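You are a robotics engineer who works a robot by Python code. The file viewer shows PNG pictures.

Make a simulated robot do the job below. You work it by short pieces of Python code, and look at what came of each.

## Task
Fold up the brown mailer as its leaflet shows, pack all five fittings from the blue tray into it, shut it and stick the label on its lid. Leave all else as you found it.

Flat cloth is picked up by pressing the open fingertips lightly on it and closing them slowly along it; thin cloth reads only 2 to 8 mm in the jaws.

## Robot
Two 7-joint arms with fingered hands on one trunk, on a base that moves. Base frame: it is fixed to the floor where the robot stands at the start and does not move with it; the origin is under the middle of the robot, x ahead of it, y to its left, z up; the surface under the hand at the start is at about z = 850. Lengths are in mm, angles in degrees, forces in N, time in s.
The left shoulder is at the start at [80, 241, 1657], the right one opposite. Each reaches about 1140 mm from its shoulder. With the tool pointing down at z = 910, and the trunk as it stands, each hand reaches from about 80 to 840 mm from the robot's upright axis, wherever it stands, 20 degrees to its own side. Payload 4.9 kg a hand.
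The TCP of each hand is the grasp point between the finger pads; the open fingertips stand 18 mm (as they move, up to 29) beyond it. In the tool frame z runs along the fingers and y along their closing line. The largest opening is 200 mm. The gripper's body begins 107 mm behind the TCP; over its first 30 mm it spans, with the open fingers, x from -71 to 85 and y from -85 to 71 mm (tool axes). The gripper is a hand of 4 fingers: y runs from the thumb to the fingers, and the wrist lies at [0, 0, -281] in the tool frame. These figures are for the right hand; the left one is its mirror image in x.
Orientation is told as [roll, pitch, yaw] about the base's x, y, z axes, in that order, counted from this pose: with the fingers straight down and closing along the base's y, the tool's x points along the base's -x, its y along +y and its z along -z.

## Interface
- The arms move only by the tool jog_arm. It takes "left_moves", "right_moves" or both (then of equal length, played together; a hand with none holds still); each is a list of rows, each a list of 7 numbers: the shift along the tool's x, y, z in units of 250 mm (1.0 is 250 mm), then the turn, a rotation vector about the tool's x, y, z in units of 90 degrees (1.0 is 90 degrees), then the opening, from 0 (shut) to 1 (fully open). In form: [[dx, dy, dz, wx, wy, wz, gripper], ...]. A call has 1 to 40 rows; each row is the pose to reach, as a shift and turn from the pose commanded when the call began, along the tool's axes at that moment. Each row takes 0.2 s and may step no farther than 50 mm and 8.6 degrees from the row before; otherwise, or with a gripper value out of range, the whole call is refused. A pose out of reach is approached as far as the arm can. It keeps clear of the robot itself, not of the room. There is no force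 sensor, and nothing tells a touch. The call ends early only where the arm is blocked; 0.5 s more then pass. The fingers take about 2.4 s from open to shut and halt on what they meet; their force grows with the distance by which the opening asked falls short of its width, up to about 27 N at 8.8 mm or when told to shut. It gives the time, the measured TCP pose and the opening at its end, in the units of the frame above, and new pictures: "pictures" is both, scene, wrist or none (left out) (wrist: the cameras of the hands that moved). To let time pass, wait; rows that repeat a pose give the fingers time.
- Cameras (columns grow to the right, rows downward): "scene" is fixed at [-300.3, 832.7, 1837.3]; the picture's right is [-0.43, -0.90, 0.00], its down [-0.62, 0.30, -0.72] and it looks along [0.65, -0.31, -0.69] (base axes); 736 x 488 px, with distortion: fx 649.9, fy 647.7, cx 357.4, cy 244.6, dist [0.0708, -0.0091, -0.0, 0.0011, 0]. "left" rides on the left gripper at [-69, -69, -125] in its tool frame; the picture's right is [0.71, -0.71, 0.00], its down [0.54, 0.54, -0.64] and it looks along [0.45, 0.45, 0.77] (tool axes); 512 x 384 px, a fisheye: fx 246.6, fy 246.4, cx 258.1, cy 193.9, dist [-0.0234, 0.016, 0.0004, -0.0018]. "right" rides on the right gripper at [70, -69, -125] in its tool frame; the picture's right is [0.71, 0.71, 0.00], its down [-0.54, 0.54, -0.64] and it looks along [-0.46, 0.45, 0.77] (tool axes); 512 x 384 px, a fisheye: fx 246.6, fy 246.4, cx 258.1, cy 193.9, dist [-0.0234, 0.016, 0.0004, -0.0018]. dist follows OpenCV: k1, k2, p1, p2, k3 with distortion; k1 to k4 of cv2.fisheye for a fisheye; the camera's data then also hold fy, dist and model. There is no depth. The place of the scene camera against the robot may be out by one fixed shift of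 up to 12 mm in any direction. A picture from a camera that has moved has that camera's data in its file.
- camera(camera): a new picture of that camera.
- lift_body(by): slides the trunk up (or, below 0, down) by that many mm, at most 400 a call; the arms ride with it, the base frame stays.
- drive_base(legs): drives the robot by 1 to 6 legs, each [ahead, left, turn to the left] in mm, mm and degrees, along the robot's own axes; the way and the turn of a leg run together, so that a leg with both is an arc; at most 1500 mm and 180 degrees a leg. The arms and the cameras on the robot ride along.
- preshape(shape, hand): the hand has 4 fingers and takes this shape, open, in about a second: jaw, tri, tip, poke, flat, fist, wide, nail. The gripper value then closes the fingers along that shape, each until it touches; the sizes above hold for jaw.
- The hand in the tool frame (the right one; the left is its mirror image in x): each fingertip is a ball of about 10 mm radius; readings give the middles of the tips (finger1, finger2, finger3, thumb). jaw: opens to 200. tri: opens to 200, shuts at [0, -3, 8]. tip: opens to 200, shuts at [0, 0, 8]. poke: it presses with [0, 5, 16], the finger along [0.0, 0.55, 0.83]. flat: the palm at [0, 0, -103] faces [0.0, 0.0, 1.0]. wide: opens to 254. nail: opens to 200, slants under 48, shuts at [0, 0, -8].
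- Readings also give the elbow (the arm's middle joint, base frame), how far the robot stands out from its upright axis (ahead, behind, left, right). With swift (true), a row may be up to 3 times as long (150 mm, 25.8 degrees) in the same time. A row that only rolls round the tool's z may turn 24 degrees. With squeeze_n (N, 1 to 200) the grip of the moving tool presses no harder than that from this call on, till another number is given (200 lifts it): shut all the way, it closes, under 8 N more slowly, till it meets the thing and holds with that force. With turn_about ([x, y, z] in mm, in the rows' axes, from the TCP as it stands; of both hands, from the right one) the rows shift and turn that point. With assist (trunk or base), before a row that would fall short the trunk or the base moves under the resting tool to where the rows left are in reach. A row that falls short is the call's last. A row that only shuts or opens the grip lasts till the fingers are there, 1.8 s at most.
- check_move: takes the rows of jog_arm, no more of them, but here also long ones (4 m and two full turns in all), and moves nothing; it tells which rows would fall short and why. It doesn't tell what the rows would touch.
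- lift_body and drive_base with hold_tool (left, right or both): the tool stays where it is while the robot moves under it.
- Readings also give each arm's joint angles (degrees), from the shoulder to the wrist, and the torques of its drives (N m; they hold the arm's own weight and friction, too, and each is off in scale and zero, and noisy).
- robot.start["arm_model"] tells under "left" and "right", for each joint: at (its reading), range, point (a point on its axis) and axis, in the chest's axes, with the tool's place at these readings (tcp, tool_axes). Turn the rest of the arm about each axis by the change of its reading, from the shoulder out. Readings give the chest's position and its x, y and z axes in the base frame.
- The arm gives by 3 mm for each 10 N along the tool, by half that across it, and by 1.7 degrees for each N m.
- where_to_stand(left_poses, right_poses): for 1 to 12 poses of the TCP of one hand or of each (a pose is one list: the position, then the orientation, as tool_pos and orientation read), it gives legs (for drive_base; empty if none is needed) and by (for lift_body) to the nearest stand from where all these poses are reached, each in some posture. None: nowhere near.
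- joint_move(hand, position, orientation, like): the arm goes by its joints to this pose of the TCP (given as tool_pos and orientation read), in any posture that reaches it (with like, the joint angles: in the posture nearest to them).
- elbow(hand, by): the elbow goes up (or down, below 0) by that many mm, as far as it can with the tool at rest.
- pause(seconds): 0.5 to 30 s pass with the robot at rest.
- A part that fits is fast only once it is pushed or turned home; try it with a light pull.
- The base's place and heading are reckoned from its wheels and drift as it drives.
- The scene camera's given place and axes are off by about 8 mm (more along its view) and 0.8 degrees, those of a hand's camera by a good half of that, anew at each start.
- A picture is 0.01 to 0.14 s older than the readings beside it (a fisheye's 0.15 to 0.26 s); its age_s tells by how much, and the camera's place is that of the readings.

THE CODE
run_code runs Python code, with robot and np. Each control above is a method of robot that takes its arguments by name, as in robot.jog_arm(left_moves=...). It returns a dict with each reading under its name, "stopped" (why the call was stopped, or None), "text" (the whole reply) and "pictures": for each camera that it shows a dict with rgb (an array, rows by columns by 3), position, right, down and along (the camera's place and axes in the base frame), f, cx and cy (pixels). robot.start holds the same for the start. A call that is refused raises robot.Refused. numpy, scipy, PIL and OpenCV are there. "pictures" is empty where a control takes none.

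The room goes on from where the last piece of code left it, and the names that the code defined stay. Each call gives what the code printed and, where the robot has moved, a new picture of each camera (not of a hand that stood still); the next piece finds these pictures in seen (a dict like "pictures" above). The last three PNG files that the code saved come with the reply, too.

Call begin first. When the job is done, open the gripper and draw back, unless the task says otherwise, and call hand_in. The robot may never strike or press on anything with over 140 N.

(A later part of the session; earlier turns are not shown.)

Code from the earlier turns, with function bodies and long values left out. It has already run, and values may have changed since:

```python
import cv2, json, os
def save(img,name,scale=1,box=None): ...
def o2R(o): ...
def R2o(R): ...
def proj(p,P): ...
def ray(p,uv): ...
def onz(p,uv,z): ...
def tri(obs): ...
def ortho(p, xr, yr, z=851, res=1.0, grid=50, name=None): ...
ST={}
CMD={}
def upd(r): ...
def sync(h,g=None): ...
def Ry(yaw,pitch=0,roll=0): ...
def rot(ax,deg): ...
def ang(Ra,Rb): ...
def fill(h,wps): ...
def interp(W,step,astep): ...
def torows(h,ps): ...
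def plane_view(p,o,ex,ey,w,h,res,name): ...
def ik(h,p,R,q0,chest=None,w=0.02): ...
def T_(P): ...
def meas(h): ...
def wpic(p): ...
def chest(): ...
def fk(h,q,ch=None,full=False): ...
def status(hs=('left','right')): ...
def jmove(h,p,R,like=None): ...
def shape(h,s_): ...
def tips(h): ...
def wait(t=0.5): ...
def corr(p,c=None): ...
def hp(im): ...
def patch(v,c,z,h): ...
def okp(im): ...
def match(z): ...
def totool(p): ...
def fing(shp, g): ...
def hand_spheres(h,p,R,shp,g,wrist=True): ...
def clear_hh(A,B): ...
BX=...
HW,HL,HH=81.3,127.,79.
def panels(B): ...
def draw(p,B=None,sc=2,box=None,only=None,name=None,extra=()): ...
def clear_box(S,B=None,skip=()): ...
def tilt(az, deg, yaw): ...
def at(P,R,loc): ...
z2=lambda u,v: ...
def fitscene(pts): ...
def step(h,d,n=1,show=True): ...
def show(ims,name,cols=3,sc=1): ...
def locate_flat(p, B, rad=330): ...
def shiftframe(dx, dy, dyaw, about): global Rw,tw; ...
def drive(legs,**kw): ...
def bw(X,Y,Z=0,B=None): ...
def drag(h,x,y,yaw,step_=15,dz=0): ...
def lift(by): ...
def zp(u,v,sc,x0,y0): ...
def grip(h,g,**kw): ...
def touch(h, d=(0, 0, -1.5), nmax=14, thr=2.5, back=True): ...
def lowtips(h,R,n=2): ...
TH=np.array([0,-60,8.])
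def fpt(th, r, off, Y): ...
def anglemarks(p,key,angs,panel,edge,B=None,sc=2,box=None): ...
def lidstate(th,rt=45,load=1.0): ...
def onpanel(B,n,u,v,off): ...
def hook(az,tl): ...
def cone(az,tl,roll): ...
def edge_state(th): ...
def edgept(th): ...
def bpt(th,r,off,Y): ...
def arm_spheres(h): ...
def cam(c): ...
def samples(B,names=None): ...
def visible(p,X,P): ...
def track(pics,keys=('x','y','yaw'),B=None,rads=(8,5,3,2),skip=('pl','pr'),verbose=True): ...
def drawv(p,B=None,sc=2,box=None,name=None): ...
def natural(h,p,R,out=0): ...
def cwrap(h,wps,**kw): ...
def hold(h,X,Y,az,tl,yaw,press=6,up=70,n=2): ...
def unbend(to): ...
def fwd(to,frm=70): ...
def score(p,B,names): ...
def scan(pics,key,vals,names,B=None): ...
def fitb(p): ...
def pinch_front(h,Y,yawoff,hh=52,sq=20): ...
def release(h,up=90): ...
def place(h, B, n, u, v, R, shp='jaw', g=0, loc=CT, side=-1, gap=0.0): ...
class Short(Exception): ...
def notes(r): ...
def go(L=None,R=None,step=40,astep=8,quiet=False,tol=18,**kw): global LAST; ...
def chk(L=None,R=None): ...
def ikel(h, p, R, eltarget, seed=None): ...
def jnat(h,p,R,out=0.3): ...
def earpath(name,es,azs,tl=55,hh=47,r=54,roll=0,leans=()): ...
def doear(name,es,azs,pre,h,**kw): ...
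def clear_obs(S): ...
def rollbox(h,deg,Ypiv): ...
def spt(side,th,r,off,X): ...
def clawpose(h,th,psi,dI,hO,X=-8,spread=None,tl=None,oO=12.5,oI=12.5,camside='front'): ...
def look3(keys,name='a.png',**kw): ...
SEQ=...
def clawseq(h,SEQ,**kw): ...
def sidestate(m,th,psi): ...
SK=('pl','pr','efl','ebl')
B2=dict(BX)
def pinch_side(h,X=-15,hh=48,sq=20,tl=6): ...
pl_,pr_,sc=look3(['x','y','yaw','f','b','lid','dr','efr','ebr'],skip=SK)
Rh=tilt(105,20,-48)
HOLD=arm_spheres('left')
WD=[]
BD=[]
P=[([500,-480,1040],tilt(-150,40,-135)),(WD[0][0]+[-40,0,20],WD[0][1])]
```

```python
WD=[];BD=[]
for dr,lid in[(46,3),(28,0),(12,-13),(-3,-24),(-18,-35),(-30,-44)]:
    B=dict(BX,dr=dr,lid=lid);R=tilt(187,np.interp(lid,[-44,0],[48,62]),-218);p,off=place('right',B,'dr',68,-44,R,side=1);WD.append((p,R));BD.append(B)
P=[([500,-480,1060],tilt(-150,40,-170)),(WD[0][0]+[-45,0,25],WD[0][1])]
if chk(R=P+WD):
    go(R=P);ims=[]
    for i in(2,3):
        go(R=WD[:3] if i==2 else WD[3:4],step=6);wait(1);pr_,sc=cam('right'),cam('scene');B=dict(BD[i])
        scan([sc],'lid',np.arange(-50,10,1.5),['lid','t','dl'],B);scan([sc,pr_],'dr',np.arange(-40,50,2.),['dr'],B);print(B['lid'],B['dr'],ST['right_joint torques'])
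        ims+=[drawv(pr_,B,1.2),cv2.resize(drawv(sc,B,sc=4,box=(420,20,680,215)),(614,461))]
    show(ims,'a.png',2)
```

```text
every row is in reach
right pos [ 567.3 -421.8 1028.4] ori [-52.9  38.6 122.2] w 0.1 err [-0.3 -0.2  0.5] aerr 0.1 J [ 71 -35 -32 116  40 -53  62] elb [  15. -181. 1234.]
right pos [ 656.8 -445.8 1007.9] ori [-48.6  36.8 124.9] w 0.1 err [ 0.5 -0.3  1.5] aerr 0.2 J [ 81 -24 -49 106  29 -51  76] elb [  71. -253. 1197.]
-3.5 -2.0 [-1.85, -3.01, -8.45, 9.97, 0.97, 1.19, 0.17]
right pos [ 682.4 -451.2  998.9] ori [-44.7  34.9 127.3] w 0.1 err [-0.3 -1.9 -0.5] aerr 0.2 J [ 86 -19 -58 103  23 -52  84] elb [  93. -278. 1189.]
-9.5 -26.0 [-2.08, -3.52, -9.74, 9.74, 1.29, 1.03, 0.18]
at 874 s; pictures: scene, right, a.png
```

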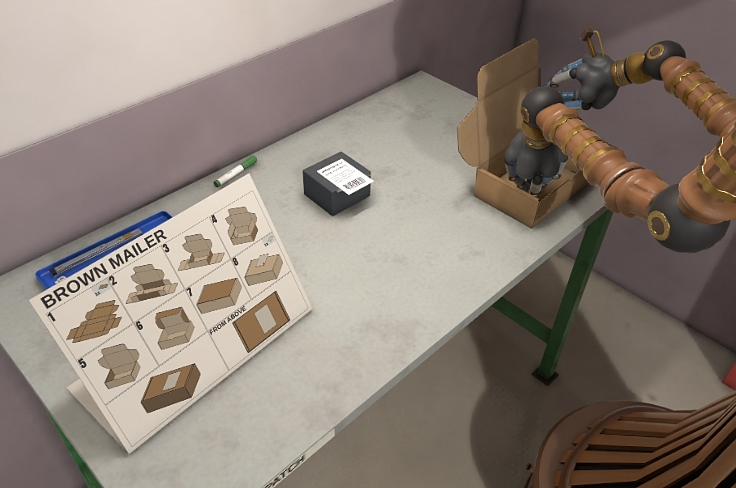

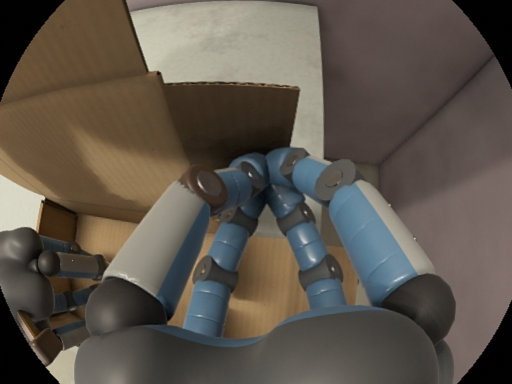

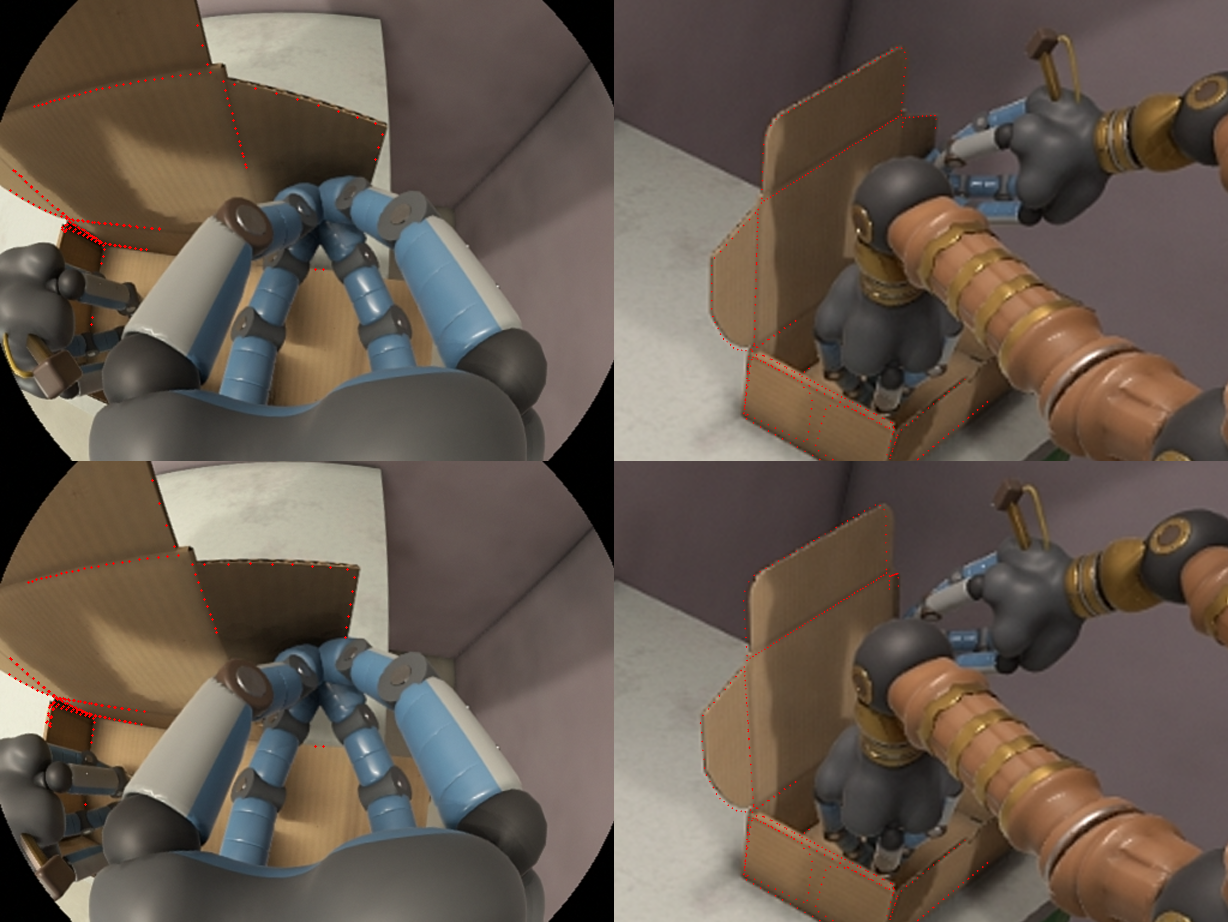

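```python
print(status() if callable(status) else '')
print(WD)
print(BX)
import inspect
```

```text
left pos [ 569.  -267.1  875.7] ori [ -9.1 -17.9 -46.5] w 0.0 err [ 1.3 -0.6 10.5] aerr 0.3 J [-42  11  18  79  12 -76  65] elb [1.670e+02 1.000e+00 1.182e+03]
right pos [ 682.5 -451.1  999.1] ori [-44.8  35.  127.3] w 0.1 err [-0.3 -1.7 -0.3] aerr 0.3 J [ 86 -20 -58 103  23 -52  84] elb [  93. -278. 1189.]
None
[(array([ 612.6097322 , -421.65201482, 1002.92212362]), array([[ 0.41566674, -0.24331746,  0.87636624],
       [-0.66137957, -0.74229266,  0.10760424],
       [ 0.62433823, -0.62433823, -0.46947156]])), (array([ 627.30781712, -436.90996168, 1004.41406012]), array([[ 0.41566674, -0.24331746,  0.87636624],
       [-0.66137957, -0.74229266,  0.10760424],
       [ 0.62433823, -0.62433823, -0.46947156]])), (array([ 656.34824278, -445.43272804, 1006.40945943]), array([[ 0.45950661, -0.28715733,  0.84047269],
       [-0.65599671, -0.74767552,  0.10319707],
       [ 0.59876706, -0.59876706, -0.53193611]])), (array([ 682.71084246, -449.33476845,  999.42749073]), array([[ 0.49509166, -0.32274238,  0.80667317],
       [-0.65162742, -0.75204481,  0.09904701],
       [ 0.5746877 , -0.5746877 , -0.5826389 ]])), (array([ 703.65181106, -449.94143357,  987.02969405]), array([[ 0.52915128, -0.356802  ,  0.76986444],
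       [-0.64744542, -0.75622681,  0.09452747],
       [ 0.54846453, -0.54846453, -0.63116821]])), (array([ 716.69009993, -449.15618519,  973.94425778]), array([[ 0.55579466, -0.38344539,  0.73760554],
       [-0.64417403, -0.7594982 ,  0.09056657],
       [ 0.52548275, -0.52548275, -0.66913061]]))]
{'x': 575.7105740528352, 'y': -288.34394767104175, 'z': 851.5, 'yaw': 1.2488060507372156, 'f': 86.93628615776318, 'b': 85.87180965091973, 'efl': 90, 'efr': 94.90237451059363, 'ebl': 90, 'ebr': 83.95362475615846, 'sl': 89.30175575204285, 'sr': 0, 'pl': 90, 'pr': 0, 'il': 90, 'ir': 0, 'lid': 2.5912890117073744, 'dl': 0, 'dr': 42.39950617009612, 't': 0.0}
at 874 s; pictures: none, as the robot has not moved
```

```python
cwrap('right',[WD[2],WD[1],WD[0],(WD[0][0]+[-45,0,25],WD[0][1])],step=12)
wait(1)
pl_,pr_,sc=cam('left'),cam('right'),cam('scene')
BX['lid']=0
print(scan([pl_,pr_,sc],'dr',np.arange(-30,50,2.),['dr']))
_=look3(['dr','lid'],skip=SK)
```

```text
right pos [ 568.1 -423.4 1028.3] ori [-52.8  38.6 122.3] w 0.1 err [ 0.5 -1.7  0.4] aerr 0.2 J [ 71 -35 -32 116  40 -53  62] elb [  17. -185. 1234.]
-8.0
{'dr': -2.9, 'lid': -4.0} n 656 med 0.5
at 878 s; pictures: scene, right, a.png
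```

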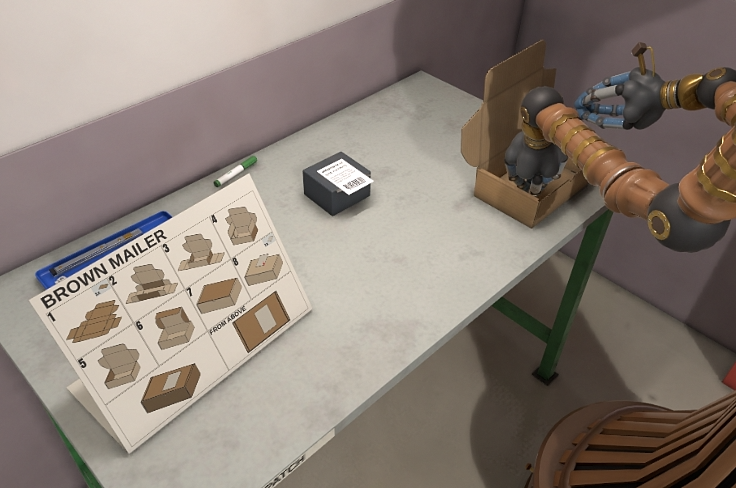

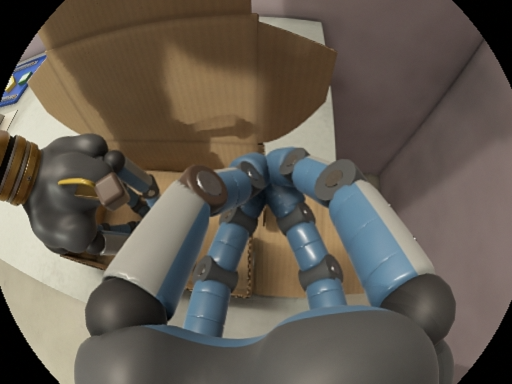

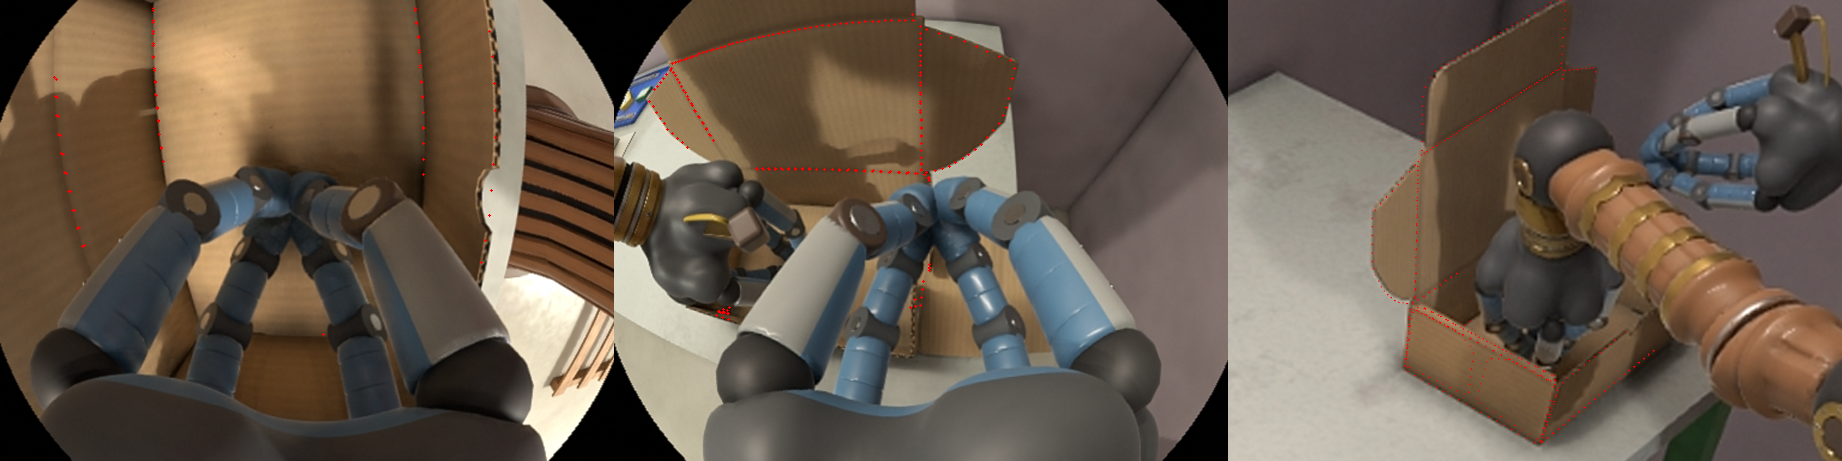

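```python
HOLD=arm_spheres('left')
for roll,tl in ((90,60),(45,60),(0,66)):
    print(roll,tl)
    W=earpath('ebr',[84,100,115,130],[-95,-100,-105,-110],tl=tl,roll=roll)
    chk(R=[(W[0][0]+[0,-50,60],W[0][1])]+W)
```

```text
90 60
84 [ 611. -442.  907.] 16 {'dr': 19.3} 123 zmin 885 []
100 [ 607. -425.  907.] 14 {'efr': 14.1, 'dr': 22.0} 106 zmin 885 []
115 [ 606. -411.  907.] 15 {'efr': 8.7, 'dr': 23.9} 92 zmin 885 []
130 [ 609. -398.  907.] 16 {'efr': -1.8, 'dr': 22.9} 79 zmin 885 []
every row is in reach
45 60
84 [ 611. -442.  907.] 16 {'ir': 21.3, 'pr': 21.4, 'sr': 22.5} 123 zmin 873 []
100 [ 606. -427.  907.] 16 {'efr': 12.5, 'sr': 21.6, 'pr': 22.0, 'ir': 24.1} 107 zmin 873 []
115 [ 606. -412.  907.] 15 {'efr': -1.6, 'sr': 21.6} 93 zmin 873 []
130 [ 609. -397.  907.] 15 {'efr': -10.6, 'b': 20.8, 'dr': 20.9, 'sr': 21.2} 79 zmin 873 []
every row is in reach
0 66
84 [ 611. -441.  906.] 15 {'dr': 22.6} 123 zmin 879 []
100 [ 607. -425.  906.] 13 {'efr': 14.5, 'dr': 23.7} 106 zmin 879 []
115 [ 606. -411.  906.] 14 {'efr': 8.2, 'dr': 24.9} 92 zmin 879 []
130 [ 609. -398.  906.] 15 {'efr': -2.2, 'dr': 24.2} 79 zmin 879 []
every row is in reach
at 878 s; pictures: scene
```

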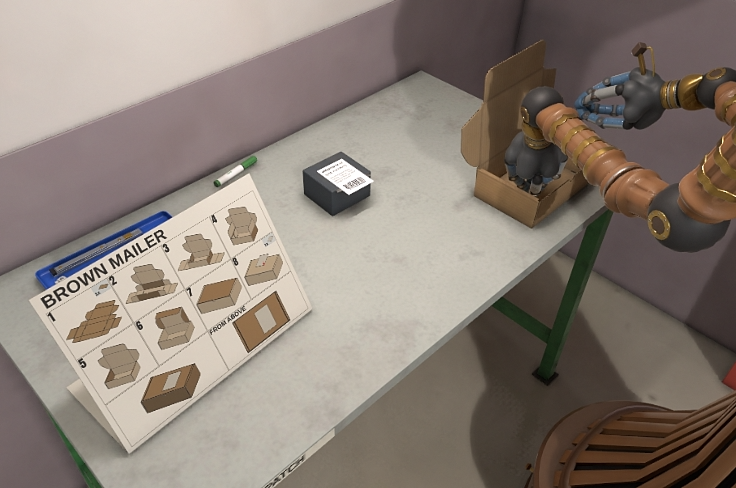

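```python
for azs,r_ in (([-95,-95,-95,-95],50),([-95,-95,-92,-90],54)):
    W=earpath('ebr',[84,100,117,133],azs,tl=64,roll=90,r=r_)
    chk(R=[(W[0][0]+[0,-50,60],W[0][1])]+W)
# free path check from the current pose
def pathclear(h,wps,g=None,B=None,n=8,shp='jaw',skip=(),other=True):
    o='left' if h=='right' else 'right';O=arm_spheres(o);p0,R0,g0=CMD[h];res=[]
    from scipy.spatial.transform import Rotation as Ro
    for w in wps:
        p1,R1=np.array(w[0],float),(w[1] if len(w)>1 and w[1] is not None else R0);g1=w[2] if len(w)>2 else g0
        rv=Ro.from_matrix(R0.T@R1).as_rotvec();best={};hh_=1e9;zm=1e9;ob=1e9
        for t in np.linspace(0,1,n+1)[1:]:
            S=hand_spheres(h,p0+(p1-p0)*t,R0@Ro.from_rotvec(rv*t).as_matrix(),shp,g0+(g1-g0)*t)
            for k,v in clear_box(S,B,skip).items(): best[k]=min(best.get(k,99),v)
            hh_=min(hh_,clear_hh(S,O));zm=min(zm,(S[:,2]-S[:,3]).min());ob=min(ob,min(clear_obs(S).values()))
        print(p1.round(),best,'other',round(hh_),'zmin',round(zm),'obs',ob);p0,R0,g0=p1,R1,g1
P=[(np.array([560,-520,1030.]),W[0][1]),(W[0][0]+[-10,-50,40],W[0][1]),(W[0][0]+[0,-15,0],W[0][1])]
pathclear('right',P+W,skip=['ebr']);chk(R=P+W)
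```

```text
84 [ 615. -441.  906.] 15 {'dr': 17.9} 123 zmin 881 []
100 [ 611. -426.  906.] 14 {'dr': 15.9, 'efr': 19.3} 108 zmin 881 []
117 [ 611. -412.  906.] 16 {'efr': 14.1, 'dr': 14.7, 'b': 22.7} 95 zmin 881 []
133 [ 614. -399.  906.] 17 {'dr': 10.6, 'efr': 11.7, 'lid': 16.4, 'b': 16.9} 82 zmin 881 []
every row is in reach
84 [ 611. -442.  906.] 15 {'dr': 21.4} 123 zmin 881 []
100 [ 607. -426.  906.] 14 {'efr': 15.8, 'dr': 19.7} 107 zmin 881 []
117 [ 607. -411.  906.] 16 {'efr': 11.3, 'dr': 16.4, 'b': 24.4} 93 zmin 881 []
133 [ 611. -397.  906.] 18 {'dr': 10.4, 'efr': 11.3, 'lid': 14.4, 'b': 18.0} 80 zmin 881 []
every row is in reach
[ 560. -520. 1030.] {} other 59 zmin 976 obs 514
[ 601. -492.  946.] {} other 151 zmin 921 obs 539
[ 611. -457.  906.] {} other 138 zmin 881 obs 503
[ 611. -442.  906.] {'dr': 21.4} other 123 zmin 881 obs 489
[ 607. -426.  906.] {'dr': 19.6, 'efr': 15.8} other 107 zmin 881 obs 477
[ 607. -411.  906.] {'efr': 11.3, 'dr': 16.4, 'b': 24.4} other 93 zmin 881 obs 463
[ 611. -397.  906.] {'efr': 11.3, 'dr': 10.4, 'b': 18.0, 'lid': 14.4} other 80 zmin 881 obs 449
every row is in reach
at 878 s; pictures: scene
```

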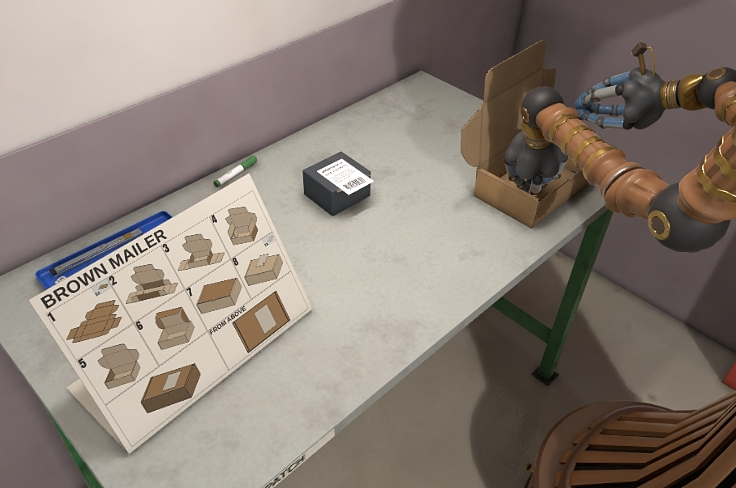

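```python
cwrap('right',P,step=25);status(['right'])
cwrap('right',W,step=8);wait(1);a=cam('right');l0=cam('left')
cwrap('right',[W[2],W[1],W[0],(W[0][0]+[0,-35,10],W[0][1])],step=10);wait(1)
b=cam('right');l1=cam('left');sc=cam('scene')
print(scan([b,l1,sc],'ebr',np.arange(70,120,1.),['ebr']))
track([b,l1,sc],['ebr','b','efr','x','y','yaw'],rads=(4,3,2),skip=SK)
show([drawv(a,dict(BX,ebr=133),1.2),drawv(b,sc=1.2),drawv(l1,sc=1.2)],'a.png',3)
```

```text
right pos [ 610.9 -458.6  905.3] ori [ 55.6  39.6 -27.3] w 0.1 err [-0.1 -2.1 -0.8] aerr 0.2 J [ 41  30 -28  35  74 -94 -77] elb [ 273. -562. 1253.]
right pos [ 610.9 -458.6  905.3] ori [ 55.6  39.6 -27.3] w 0.1 err [-0.1 -2.1 -0.8] aerr 0.2 J [ 41  30 -28  35  74 -94 -77] elb [ 273. -562. 1253.]
right pos [ 611.4 -396.7  904.5] ori [ 55.4  39.6 -22.2] w 0.1 err [ 0.   0.4 -1.5] aerr 0.3 J [ 37  29 -32  38  76 -93 -75] elb [ 277. -538. 1244.]
right pos [ 612.7 -476.1  916. ] ori [ 55.8  39.6 -26.9] w 0.1 err [ 1.6  0.5 -0.1] aerr 0.4 J [ 42  32 -29  34  75 -96 -78] elb [ 275. -574. 1258.]
95.0
{'ebr': 93.5, 'b': 86.3, 'efr': 91.2, 'x': 575.5, 'y': -289.8, 'yaw': 1.0} n 749 med 0.48
at 890 s; pictures: scene, right, a.png
```

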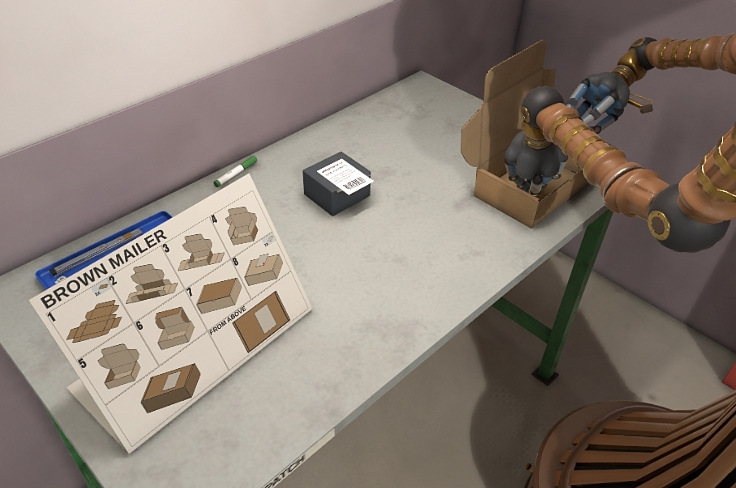

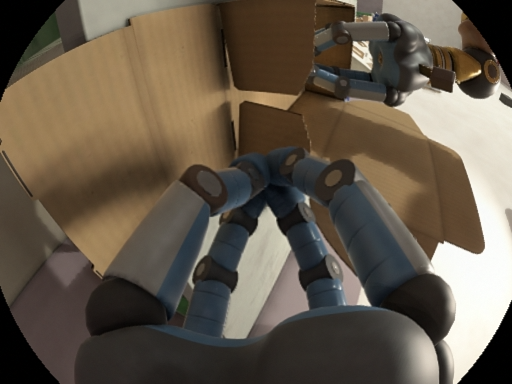

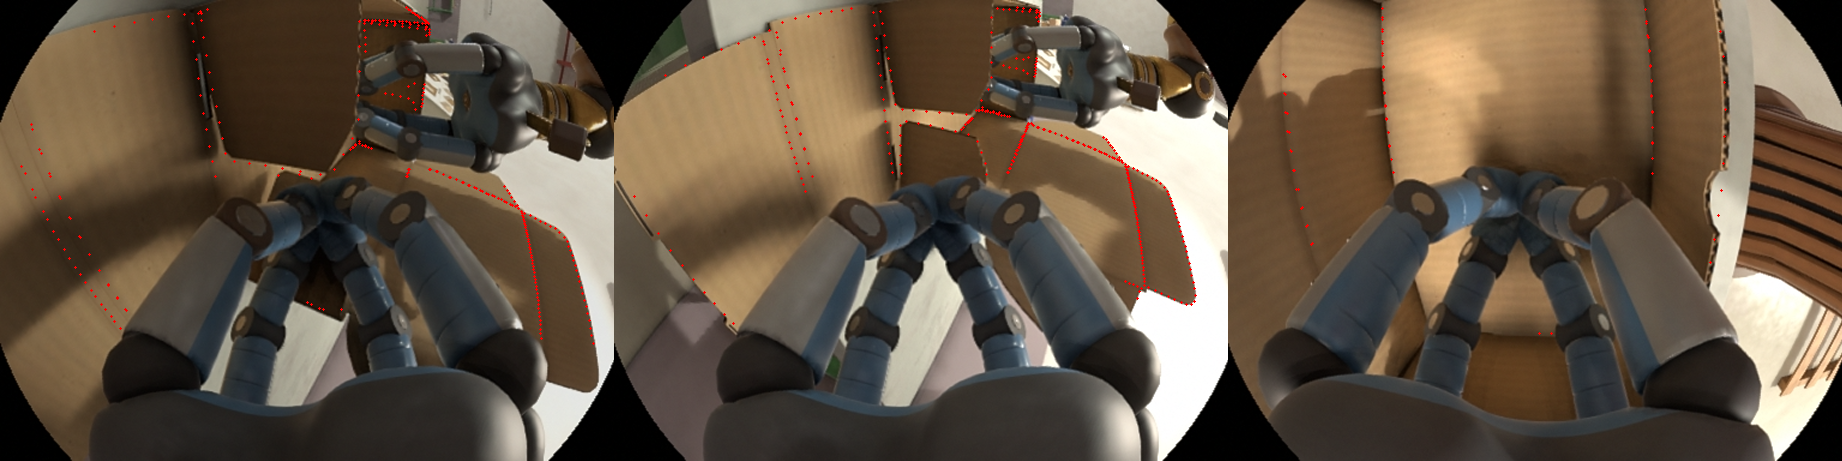

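```python
def tabclear(S):
    d=np.c_[np.maximum(0,426-S[:,0]),np.maximum(0,-527-S[:,1]),np.maximum(0,S[:,2]-850)];return round(float((np.linalg.norm(d,axis=1)-S[:,3]).min()),1)
def hookpath(az,g=0.5):
    W=[]
    for th,psi,v,off,tl in [(0,0,58,-24,62),(0,0,58,-12,62),(12,4,48,-12,62),(22,10,42,-12,62),(35,18,40,-12,61),(50,24,40,-12,60),(65,26,40,-12,59),(78,26,40,-12,58),(88,26,40,-12,58)]:
        B=sidestate('r',th,psi);R=hook(az+BX['yaw'],tl);p=at(onpanel(B,'ir',-25,-v,off),R,TH);S=hand_spheres('right',p,R,'jaw',g)
        print(th,psi,p.round(),clear_box(S,B),'tab',tabclear(S),'hh',round(clear_hh(S,HOLD)));W.append((p,R,g))
    return W
HOLD=arm_spheres('left')
for az in(-100,-108):
    WH=hookpath(az)
    P0=[(WH[0][0]+[0,-60,130],WH[0][1],0.5),(WH[0][0]+[0,-60,0],WH[0][1],0.5)]
    pathclear('right',P0+WH[:1]);chk(R=P0+WH)
```

```text
0 0 [ 559. -541.  884.] {'ir': 10.4} tab 20.5 hh 181
0 0 [ 559. -541.  896.] {'ir': -1.6} tab 24.7 hh 176
12 4 [ 558. -530.  928.] {'ir': -0.5} tab 22.4 hh 154
22 10 [ 558. -518.  954.] {'ir': -0.5} tab 38.4 hh 136
35 18 [ 558. -499.  984.] {'ir': -0.5} tab 66.4 hh 113
50 24 [ 558. -470. 1010.] {'ir': -0.5} tab 93.5 hh 87
65 26 [ 557. -439. 1026.] {'ir': -0.5} tab 110.2 hh 62
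78 26 [ 557. -410. 1033.] {'ir': -0.5} tab 117.5 hh 41
88 26 [ 557. -388. 1034.] {'ir': -0.5} tab 118.6 hh 27
[ 559. -601. 1014.] {} other 161 zmin 897 obs 535
[ 559. -601.  884.] {'ir': 19.2} other 216 zmin 816 obs 634
[ 559. -541.  884.] {'ir': 10.4} other 181 zmin 816 obs 580
right hand would fall short: row 2 (row 2: the arm is stretched; short by 8.0 mm and 0.0 degrees; another posture of the arm reaches the last pose; with assist the robot looks for a place from which the rows are in reach)
0 0 [ 561. -541.  884.] {'ir': 10.3, 'pr': 21.6} tab 20.5 hh 183
0 0 [ 561. -541.  896.] {'ir': -1.6} tab 24.7 hh 178
12 4 [ 561. -531.  928.] {'ir': -0.5} tab 22.4 hh 157
22 10 [ 561. -519.  954.] {'ir': -0.5} tab 38.4 hh 139
35 18 [ 561. -499.  984.] {'ir': -0.5} tab 66.4 hh 116
50 24 [ 561. -471. 1010.] {'ir': -0.5} tab 93.5 hh 90
65 26 [ 561. -439. 1026.] {'ir': -0.5} tab 110.2 hh 65
78 26 [ 560. -411. 1033.] {'ir': -0.5} tab 117.5 hh 44
88 26 [ 560. -388. 1034.] {'ir': -0.5} tab 118.6 hh 31
[ 561. -601. 1014.] {} other 161 zmin 898 obs 535
[ 561. -601.  884.] {'ir': 19.0} other 219 zmin 816 obs 632
[ 561. -541.  884.] {'ir': 10.3, 'pr': 21.6} other 183 zmin 816 obs 578
every row is in reach
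at 890 s; pictures: scene
```

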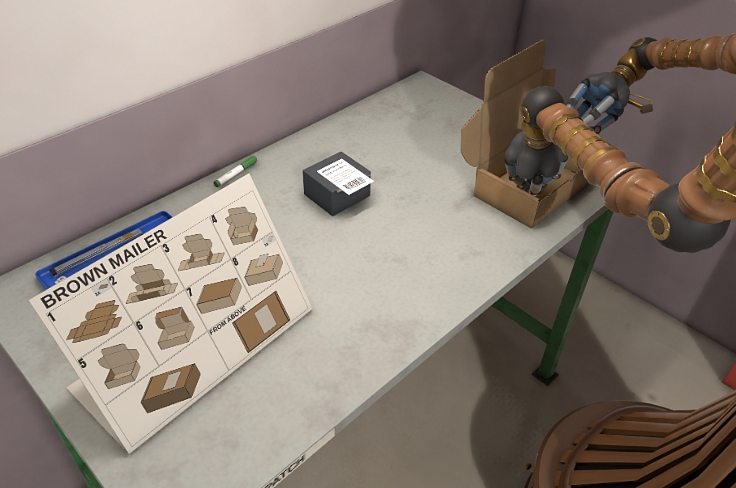

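```python
cwrap('right',[(CMD['right'][0]+[-15,-50,50],)],quiet=True)
cwrap('right',P0[:1],step=30);grip('right',0.5)
cwrap('right',P0[1:]+WH[:1],step=20);wait(0.5)
_=look3(['x','y','yaw','sr'],skip=SK);print(tips('right'))
```

```text
right pos [ 561.5 -602.4 1014.3] ori [ 61.8   0.  -16.8] w 54.1 err [ 0.1 -0.9  0.1] aerr 0.3 J [  64   22  -29   67   70 -106 -104] elb [ 168. -578. 1216.]
right width 98.9
right pos [ 562.4 -543.4  885.6] ori [ 61.8   0.1 -16.9] w 98.9 err [ 0.9 -1.9  1.4] aerr 0.2 J [  58   22  -32   48   70  -93 -118] elb [ 190. -568. 1219.]
{'x': 576.3, 'y': -289.7, 'yaw': 0.7, 'sr': 1.3} n 685 med 0.5
[[ 508.  -517.2  882.2]
 [ 572.6 -508.   934. ]
 [ 622.2 -551.9  881.9]
 [ 556.6 -561.5  828.7]]
at 896 s; pictures: scene, right, a.png
```

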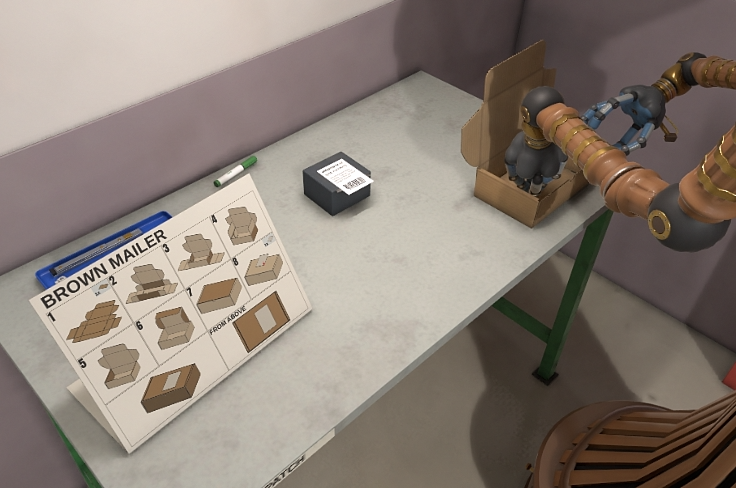

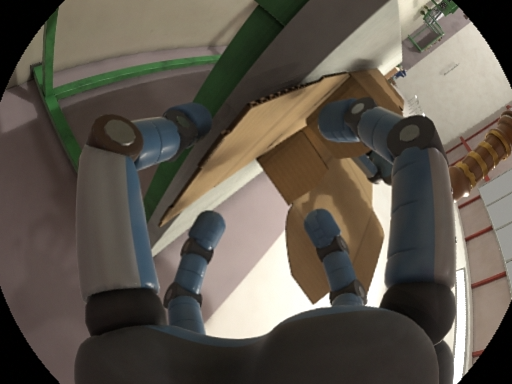

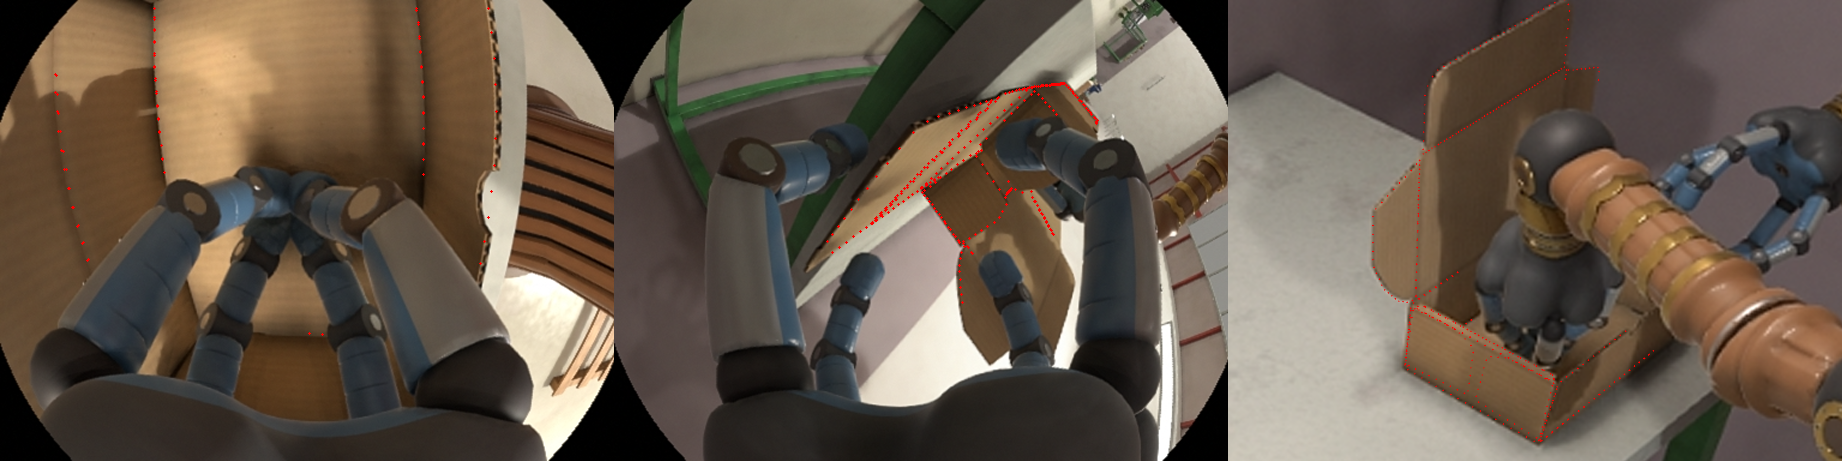

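```python
cwrap('right',WH[1:6],step=12);wait(0.5)
BX.update(sidestate('r',50,24));BX['pr']=12;BX['ir']=12
_=look3(['sr','ir','x','y','yaw'],skip=SK);status(['left'])
```

```text
right pos [ 562.6 -469.5 1009.8] ori [ 60.1  -0.1 -17. ] w 99.7 err [ 1.8  1.6 -0.4] aerr 0.1 J [  61    9  -31   84   64 -102  -96] elb [ 134. -489. 1184.]
{'sr': 52.4, 'ir': 1.8, 'x': 575.7, 'y': -288.8, 'yaw': 1.1} n 703 med 0.49
left pos [ 568.8 -266.4  874.9] ori [ -9.  -17.9 -46.6] w 0.0 err [1.1 0.1 9.7] aerr 0.4 J [-42  11  18  79  12 -76  65] elb [ 170.    2. 1184.]
at 900 s; pictures: scene, right, a.png
```

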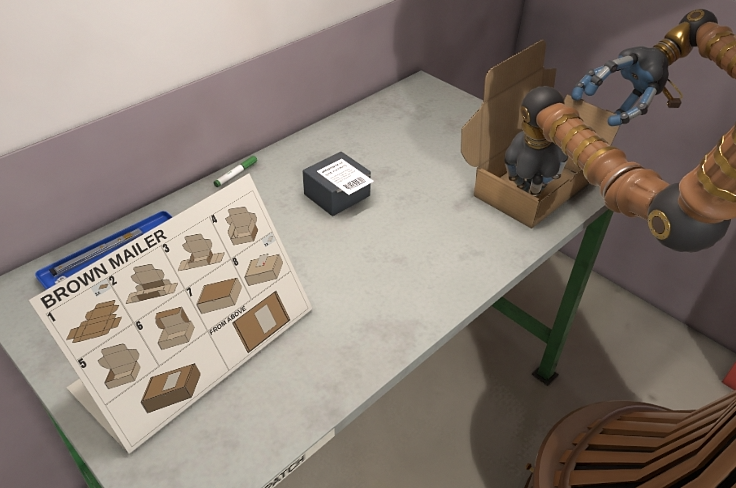

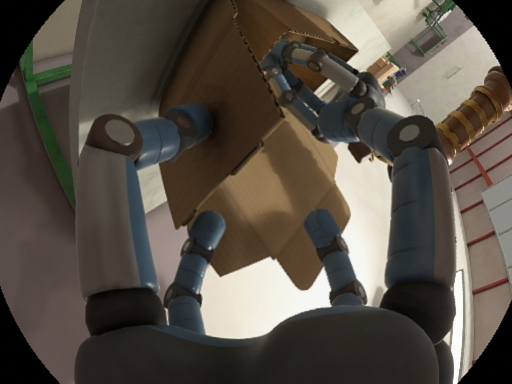

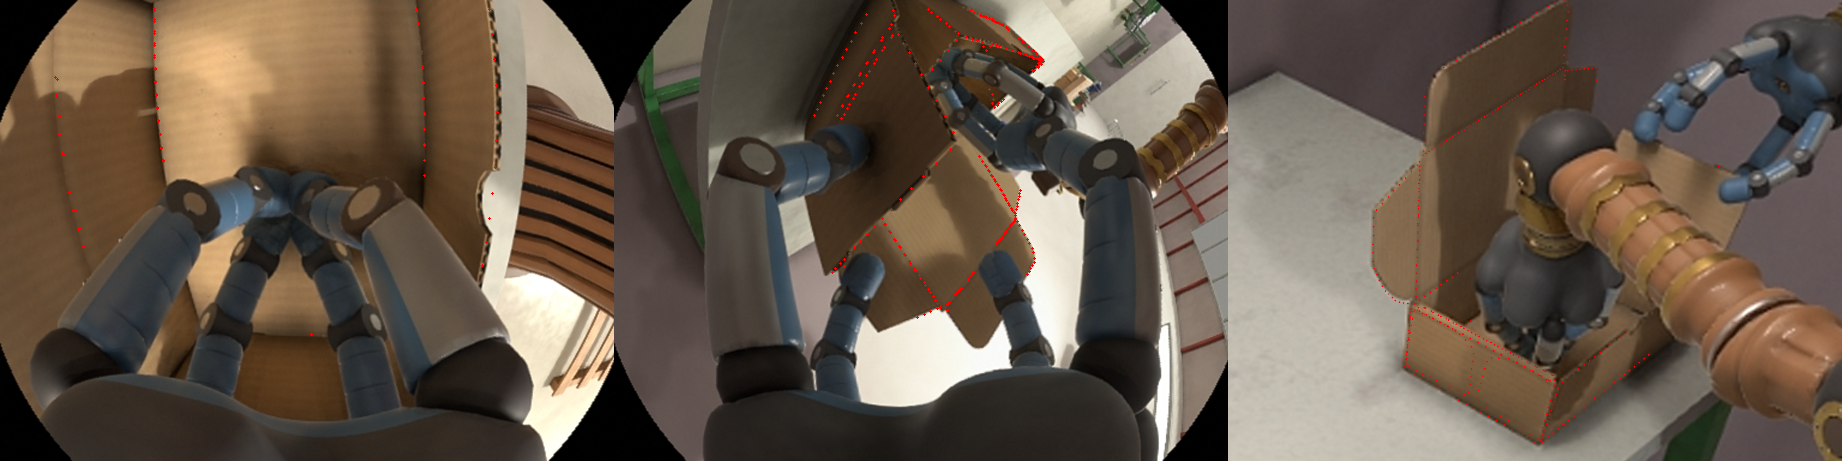

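```python
cwrap('right',WH[6:],step=10);wait(0.8)
BX.update(sr=88,pr=14,ir=8)
A_=look3(['sr','ir','x','y','yaw'],skip=SK,name='b.png');status(['left'])
cwrap('right',[WH[7],WH[6],WH[5]],step=12)
cwrap('right',[(WH[5][0]+[0,-60,10],)],step=20);wait(1)
BX.update(sr=57,pr=3,ir=2)
_=look3(['sr','ir','x','y','yaw'],skip=SK)
```

```text
right pos [ 560.4 -390.2 1035.3] ori [ 57.9   0.1 -16.9] w 100.4 err [ 0.4 -1.9  1.2] aerr 0.2 J [  57    2  -32   95   60 -100  -88] elb [ 117. -442. 1174.]
{'sr': 90.8, 'ir': 6.6, 'x': 576.3, 'y': -291.6, 'yaw': 0.8} n 616 med 0.5
left pos [ 568.9 -266.4  874.9] ori [ -9.  -17.9 -46.6] w 0.0 err [1.2 0.  9.7] aerr 0.4 J [-42  11  18  79  12 -76  65] elb [ 167.   -2. 1184.]
right pos [ 560.4 -470.7 1010.7] ori [ 60.   -0.1 -16.9] w 98.7 err [-0.4  0.4  0.5] aerr 0.1 J [  63    9  -33   84   64 -102  -96] elb [ 134. -488. 1181.]
right pos [ 561.9 -531.9 1020.2] ori [ 60.   -0.1 -16.9] w 98.7 err [ 1.1 -0.7  0. ] aerr 0.1 J [  64   14  -31   79   66 -105  -98] elb [ 146. -527. 1193.]
{'sr': 57.8, 'ir': -1.4, 'x': 575.8, 'y': -289.5, 'yaw': 0.9} n 748 med 0.5
at 908 s; pictures: scene, right, b.png, a.png
```

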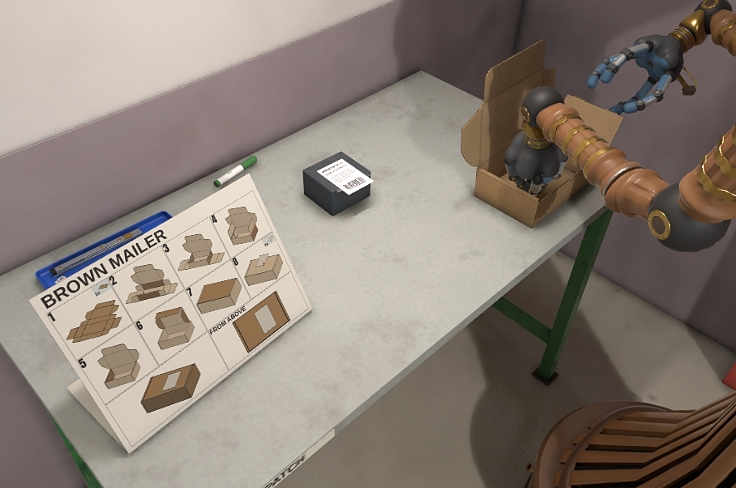

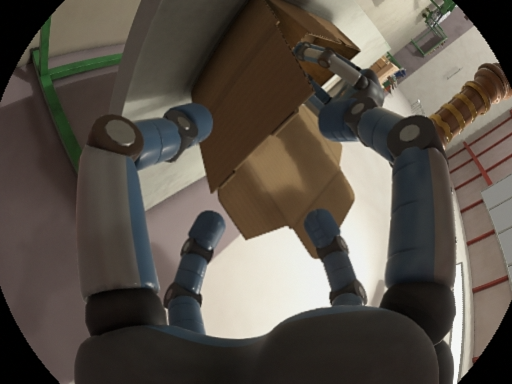

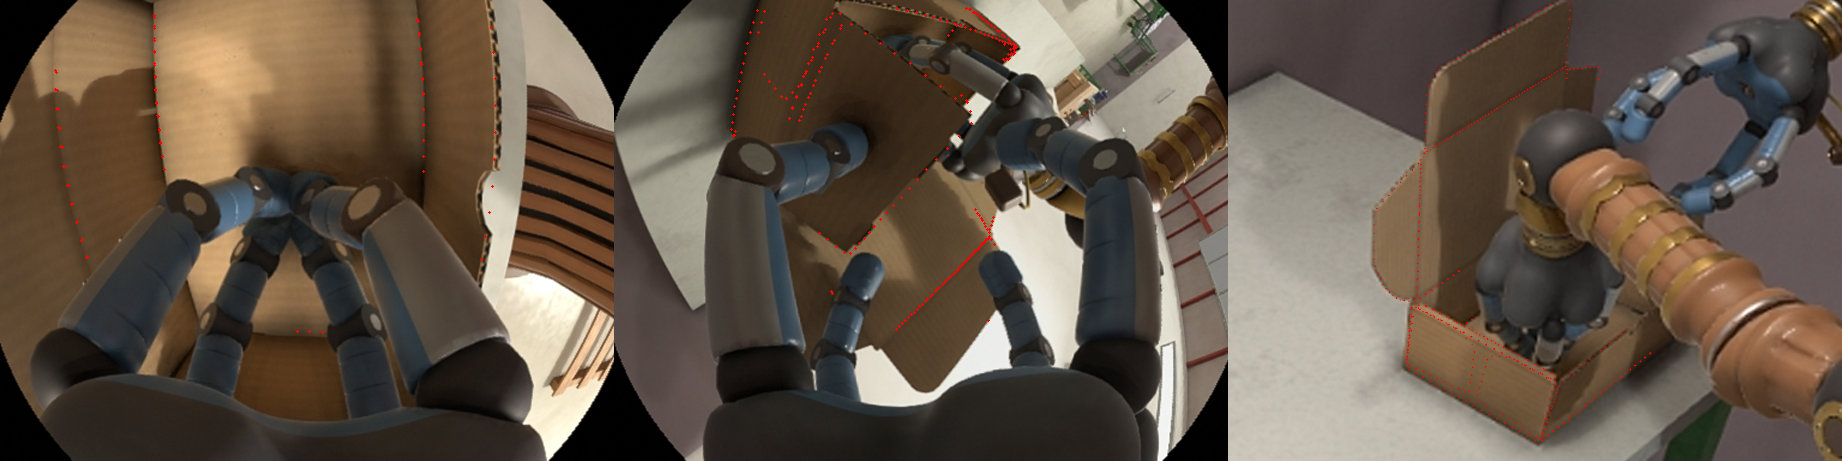

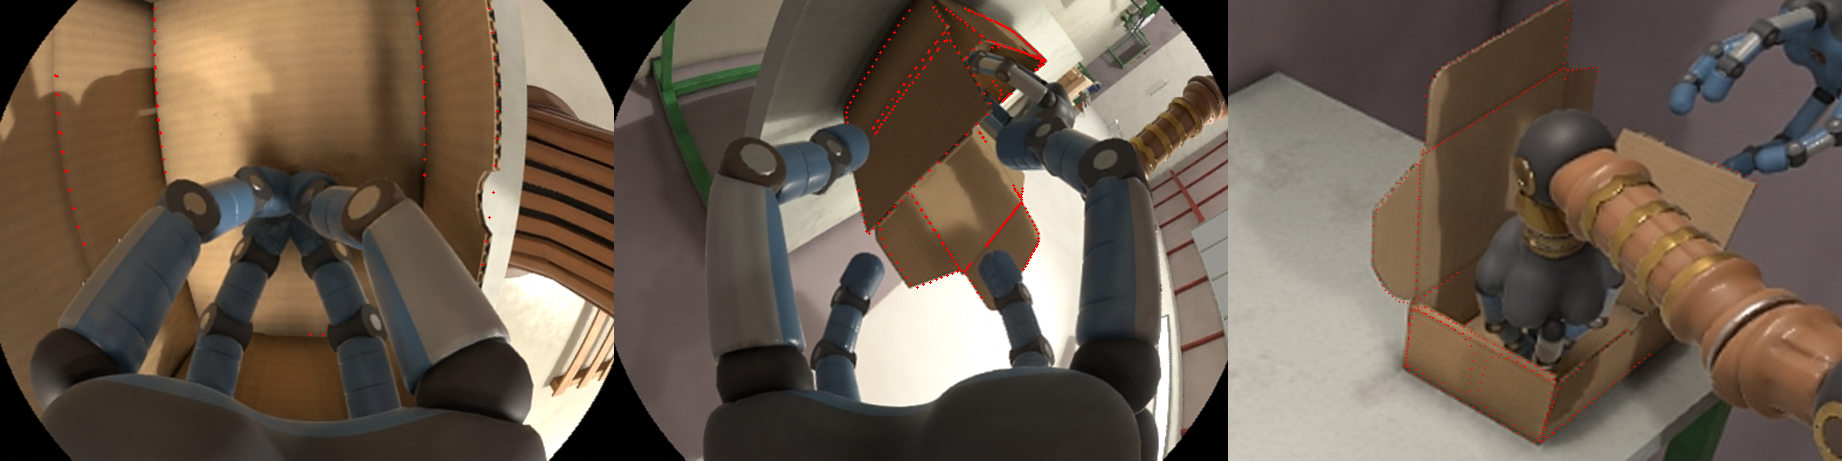

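```python
HOLD=arm_spheres('left')
CS=clawseq('right',SEQ);WC=[c[:3] for c in CS]
for (p,R,g,B,tl),s in zip(CS,SEQ):
    S=hand_spheres('right',p,R,'jaw',g)
    print(s[:2],p.round(),round(g,2),round(tl),clear_box(S,B),'hh',round(clear_hh(S,HOLD)),'tab',tabclear(S),'holder',{k:v for k,v in clear_box(HOLD,B).items() if k in('ir','pr','sr')})
Rz0=WC[0][1];nrm=-panels(CS[0][3])['ir'][1][0][:,2];print(nrm,-Rz0[:,2])
PA=[(WC[0][0]+[0,-80,10],Rz0,0.2),(WC[0][0]+[0,-25,0],Rz0,0.2)]
pathclear('right',PA+WC[:1]);chk(R=PA+WC)
```

```text
(56, 4) [ 571. -510.  934.] 0.2 68 {'ir': 0.0} hh 163 tab 47.8 holder {}
(66, 12) [ 571. -488.  947.] 0.27 68 {'ir': 0.0} hh 135 tab 55.4 holder {}
(77, 20) [ 570. -461.  954.] 0.37 68 {'ir': -0.0, 'sr': 20.0, 'pr': 20.1} hh 102 tab 57.1 holder {}
(88, 30) [ 570. -428.  951.] 0.48 67 {'ir': -0.0, 'sr': 5.9, 'efr': 10.4, 'ebr': 12.9, 'pr': 15.7} hh 70 tab 49.5 holder {}
(90, 52) [ 570. -411.  939.] 0.58 59 {'sr': -0.0, 'ir': -0.0, 'efr': 2.3, 'ebr': 4.4, 'f': 20.6} hh 57 tab 33.5 holder {}
(90, 75) [ 569. -402.  932.] 0.56 45 {'sr': -0.0, 'ir': -0.0, 'efr': 2.3, 'ebr': 4.5, 'f': 21.9} hh 50 tab 33.5 holder {}
(90, 95) [ 569. -397.  924.] 0.51 33 {'sr': -0.0, 'ir': -0.0, 'efr': 2.4, 'ebr': 4.7, 'f': 24.8} hh 43 tab 33.5 holder {}
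(90, 115) [ 569. -396.  913.] 0.45 21 {'sr': -0.0, 'ir': -0.0, 'efr': 2.4, 'ebr': 4.9, 'f': 21.9, 'pr': 24.3} hh 36 tab 31.5 holder {}
(90, 135) [ 569. -398.  904.] 0.37 12 {'sr': 0.0, 'ir': 0.0, 'efr': 2.6, 'ebr': 5.3, 'f': 19.8, 'pr': 22.4} hh 16 tab 29.5 holder {}
(90, 150) [ 569. -402.  899.] 0.29 7 {'sr': -0.0, 'ir': -0.0, 'efr': 2.7, 'ebr': 5.6, 'f': 19.4, 'pr': 21.9} hh 8 tab 27.5 holder {}
(90, 165) [ 570. -407.  896.] 0.21 3 {'sr': 0.0, 'ir': -0.0, 'efr': 2.8, 'ebr': 5.9, 'f': 19.8, 'pr': 20.8} hh 3 tab 26.5 holder {}
(90, 180) [ 570. -413.  894.] 0.13 1 {'sr': -0.0, 'ir': 0.0, 'efr': 2.9, 'ebr': 4.1, 'pr': 19.2, 'f': 22.9, 'base': 24.5} hh 4 tab 25.5 holder {}
[ 0.01317947 -0.86592511 -0.5       ] [ 0.0141102  -0.92707648  0.37460659]
[ 571. -590.  944.] {'ir': 14.0} other 159 zmin 904 obs 590
[ 571. -535.  934.] {'ir': 23.7} other 186 zmin 894 obs 580
[ 571. -510.  934.] {'ir': 2.3} other 163 zmin 894 obs 558
right hand would fall short: row 1, 2 (row 1: the arm is stretched; short by 12.0 mm and 4.0 degrees; another posture of the arm reaches the last pose; with assist the robot looks for a place from which the rows are in reach)
at 908 s; pictures: scene
```

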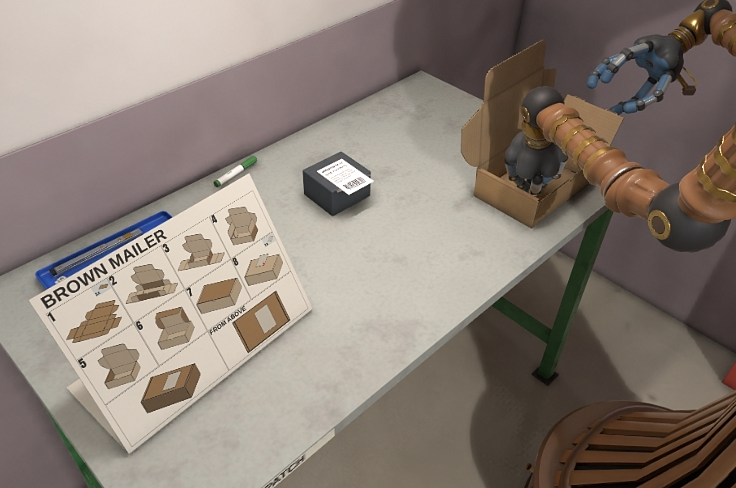

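```python
for Y,tl in((38,24),(45,22),(45,26),(50,20)):
    R=tilt(105,tl,-48);p=at(bw(-3,Y,12),R,lowtips('left',R,2));S=hand_spheres('left',p,R,'jaw',0)
    print(Y,tl,clear_box(S,skip=['base']),[round(clear_hh(hand_spheres('right',c[0],c[1],'jaw',c[2]),S)) for c in CS[-5:]])
print({k:v for k,v in ST.items() if 'stand' in k or 'chest' in k})
```

```text
38 24 {'il': -0.6, 'pl': 0.7, 'efl': 7.7, 'sl': 9.0, 'ebl': 14.4, 'f': 23.9} [58, 40, 32, 27, 27]
45 22 {'il': -3.7, 'pl': -2.1, 'efl': 4.6, 'sl': 6.0, 'ebl': 11.1, 'f': 24.6} [59, 41, 33, 27, 28]
45 26 {'pl': -9.1, 'il': -9.0, 'efl': -1.7, 'sl': -0.8, 'ebl': 5.4, 'f': 23.3} [68, 52, 45, 39, 40]
50 20 {'il': -5.1, 'pl': -3.8, 'efl': 3.2, 'sl': 4.5, 'ebl': 9.0} [58, 40, 32, 26, 27]
{'stands out': [663.0, 300.0, 349.0, 661.0], 'chest position': [45.0, -163.9, 1618.2], 'chest axes': [[0.9528, 0.3036, -0.0015], [-0.3036, 0.9528, 0.0013], [0.0018, -0.0008, 1.0]]}
at 908 s; pictures: none, as the robot has not moved
```

```python
print('now',clear_box(HOLD,skip=['base']))
for Y,tl,az in((28,24,105),(25,26,105),(30,22,105),(30,23,112),(22,28,105)):
    R=tilt(az,tl,-48);p=at(bw(-3,Y,12),R,lowtips('left',R,2));S=hand_spheres('left',p,R,'jaw',0)
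    print(Y,tl,p.round(),clear_box(S,skip=['base']),[round(clear_hh(hand_spheres('right',c[0],c[1],'jaw',c[2]),S)) for c in CS[-5:]])
```

```text
now {'il': 18.6, 'pl': 20.0, 'f': 23.1}
28 24 [ 570. -263.  874.] {'il': 8.5, 'pl': 9.7, 'efl': 16.9, 'sl': 17.5, 'ebl': 23.6, 'f': 23.9} [50, 30, 22, 17, 18]
25 26 [ 570. -265.  874.] {'il': 7.6, 'pl': 8.8, 'sl': 14.1, 'efl': 16.0, 'ebl': 23.0, 'f': 23.3} [53, 33, 25, 20, 21]
30 22 [ 570. -261.  874.] {'il': 10.0, 'pl': 11.5, 'efl': 18.4, 'sl': 19.9, 'f': 24.6, 'ebl': 24.7} [46, 26, 18, 13, 14]
30 23 [ 570. -261.  874.] {'il': 9.3, 'pl': 10.7, 'efl': 17.8, 'sl': 19.0, 'f': 20.7} [44, 29, 21, 16, 16]
22 28 [ 570. -268.  874.] {'il': 6.6, 'pl': 7.5, 'sl': 10.6, 'efl': 15.1, 'ebl': 22.5, 'f': 22.7} [53, 36, 29, 23, 24]
at 908 s; pictures: none, as the robot has not moved
```

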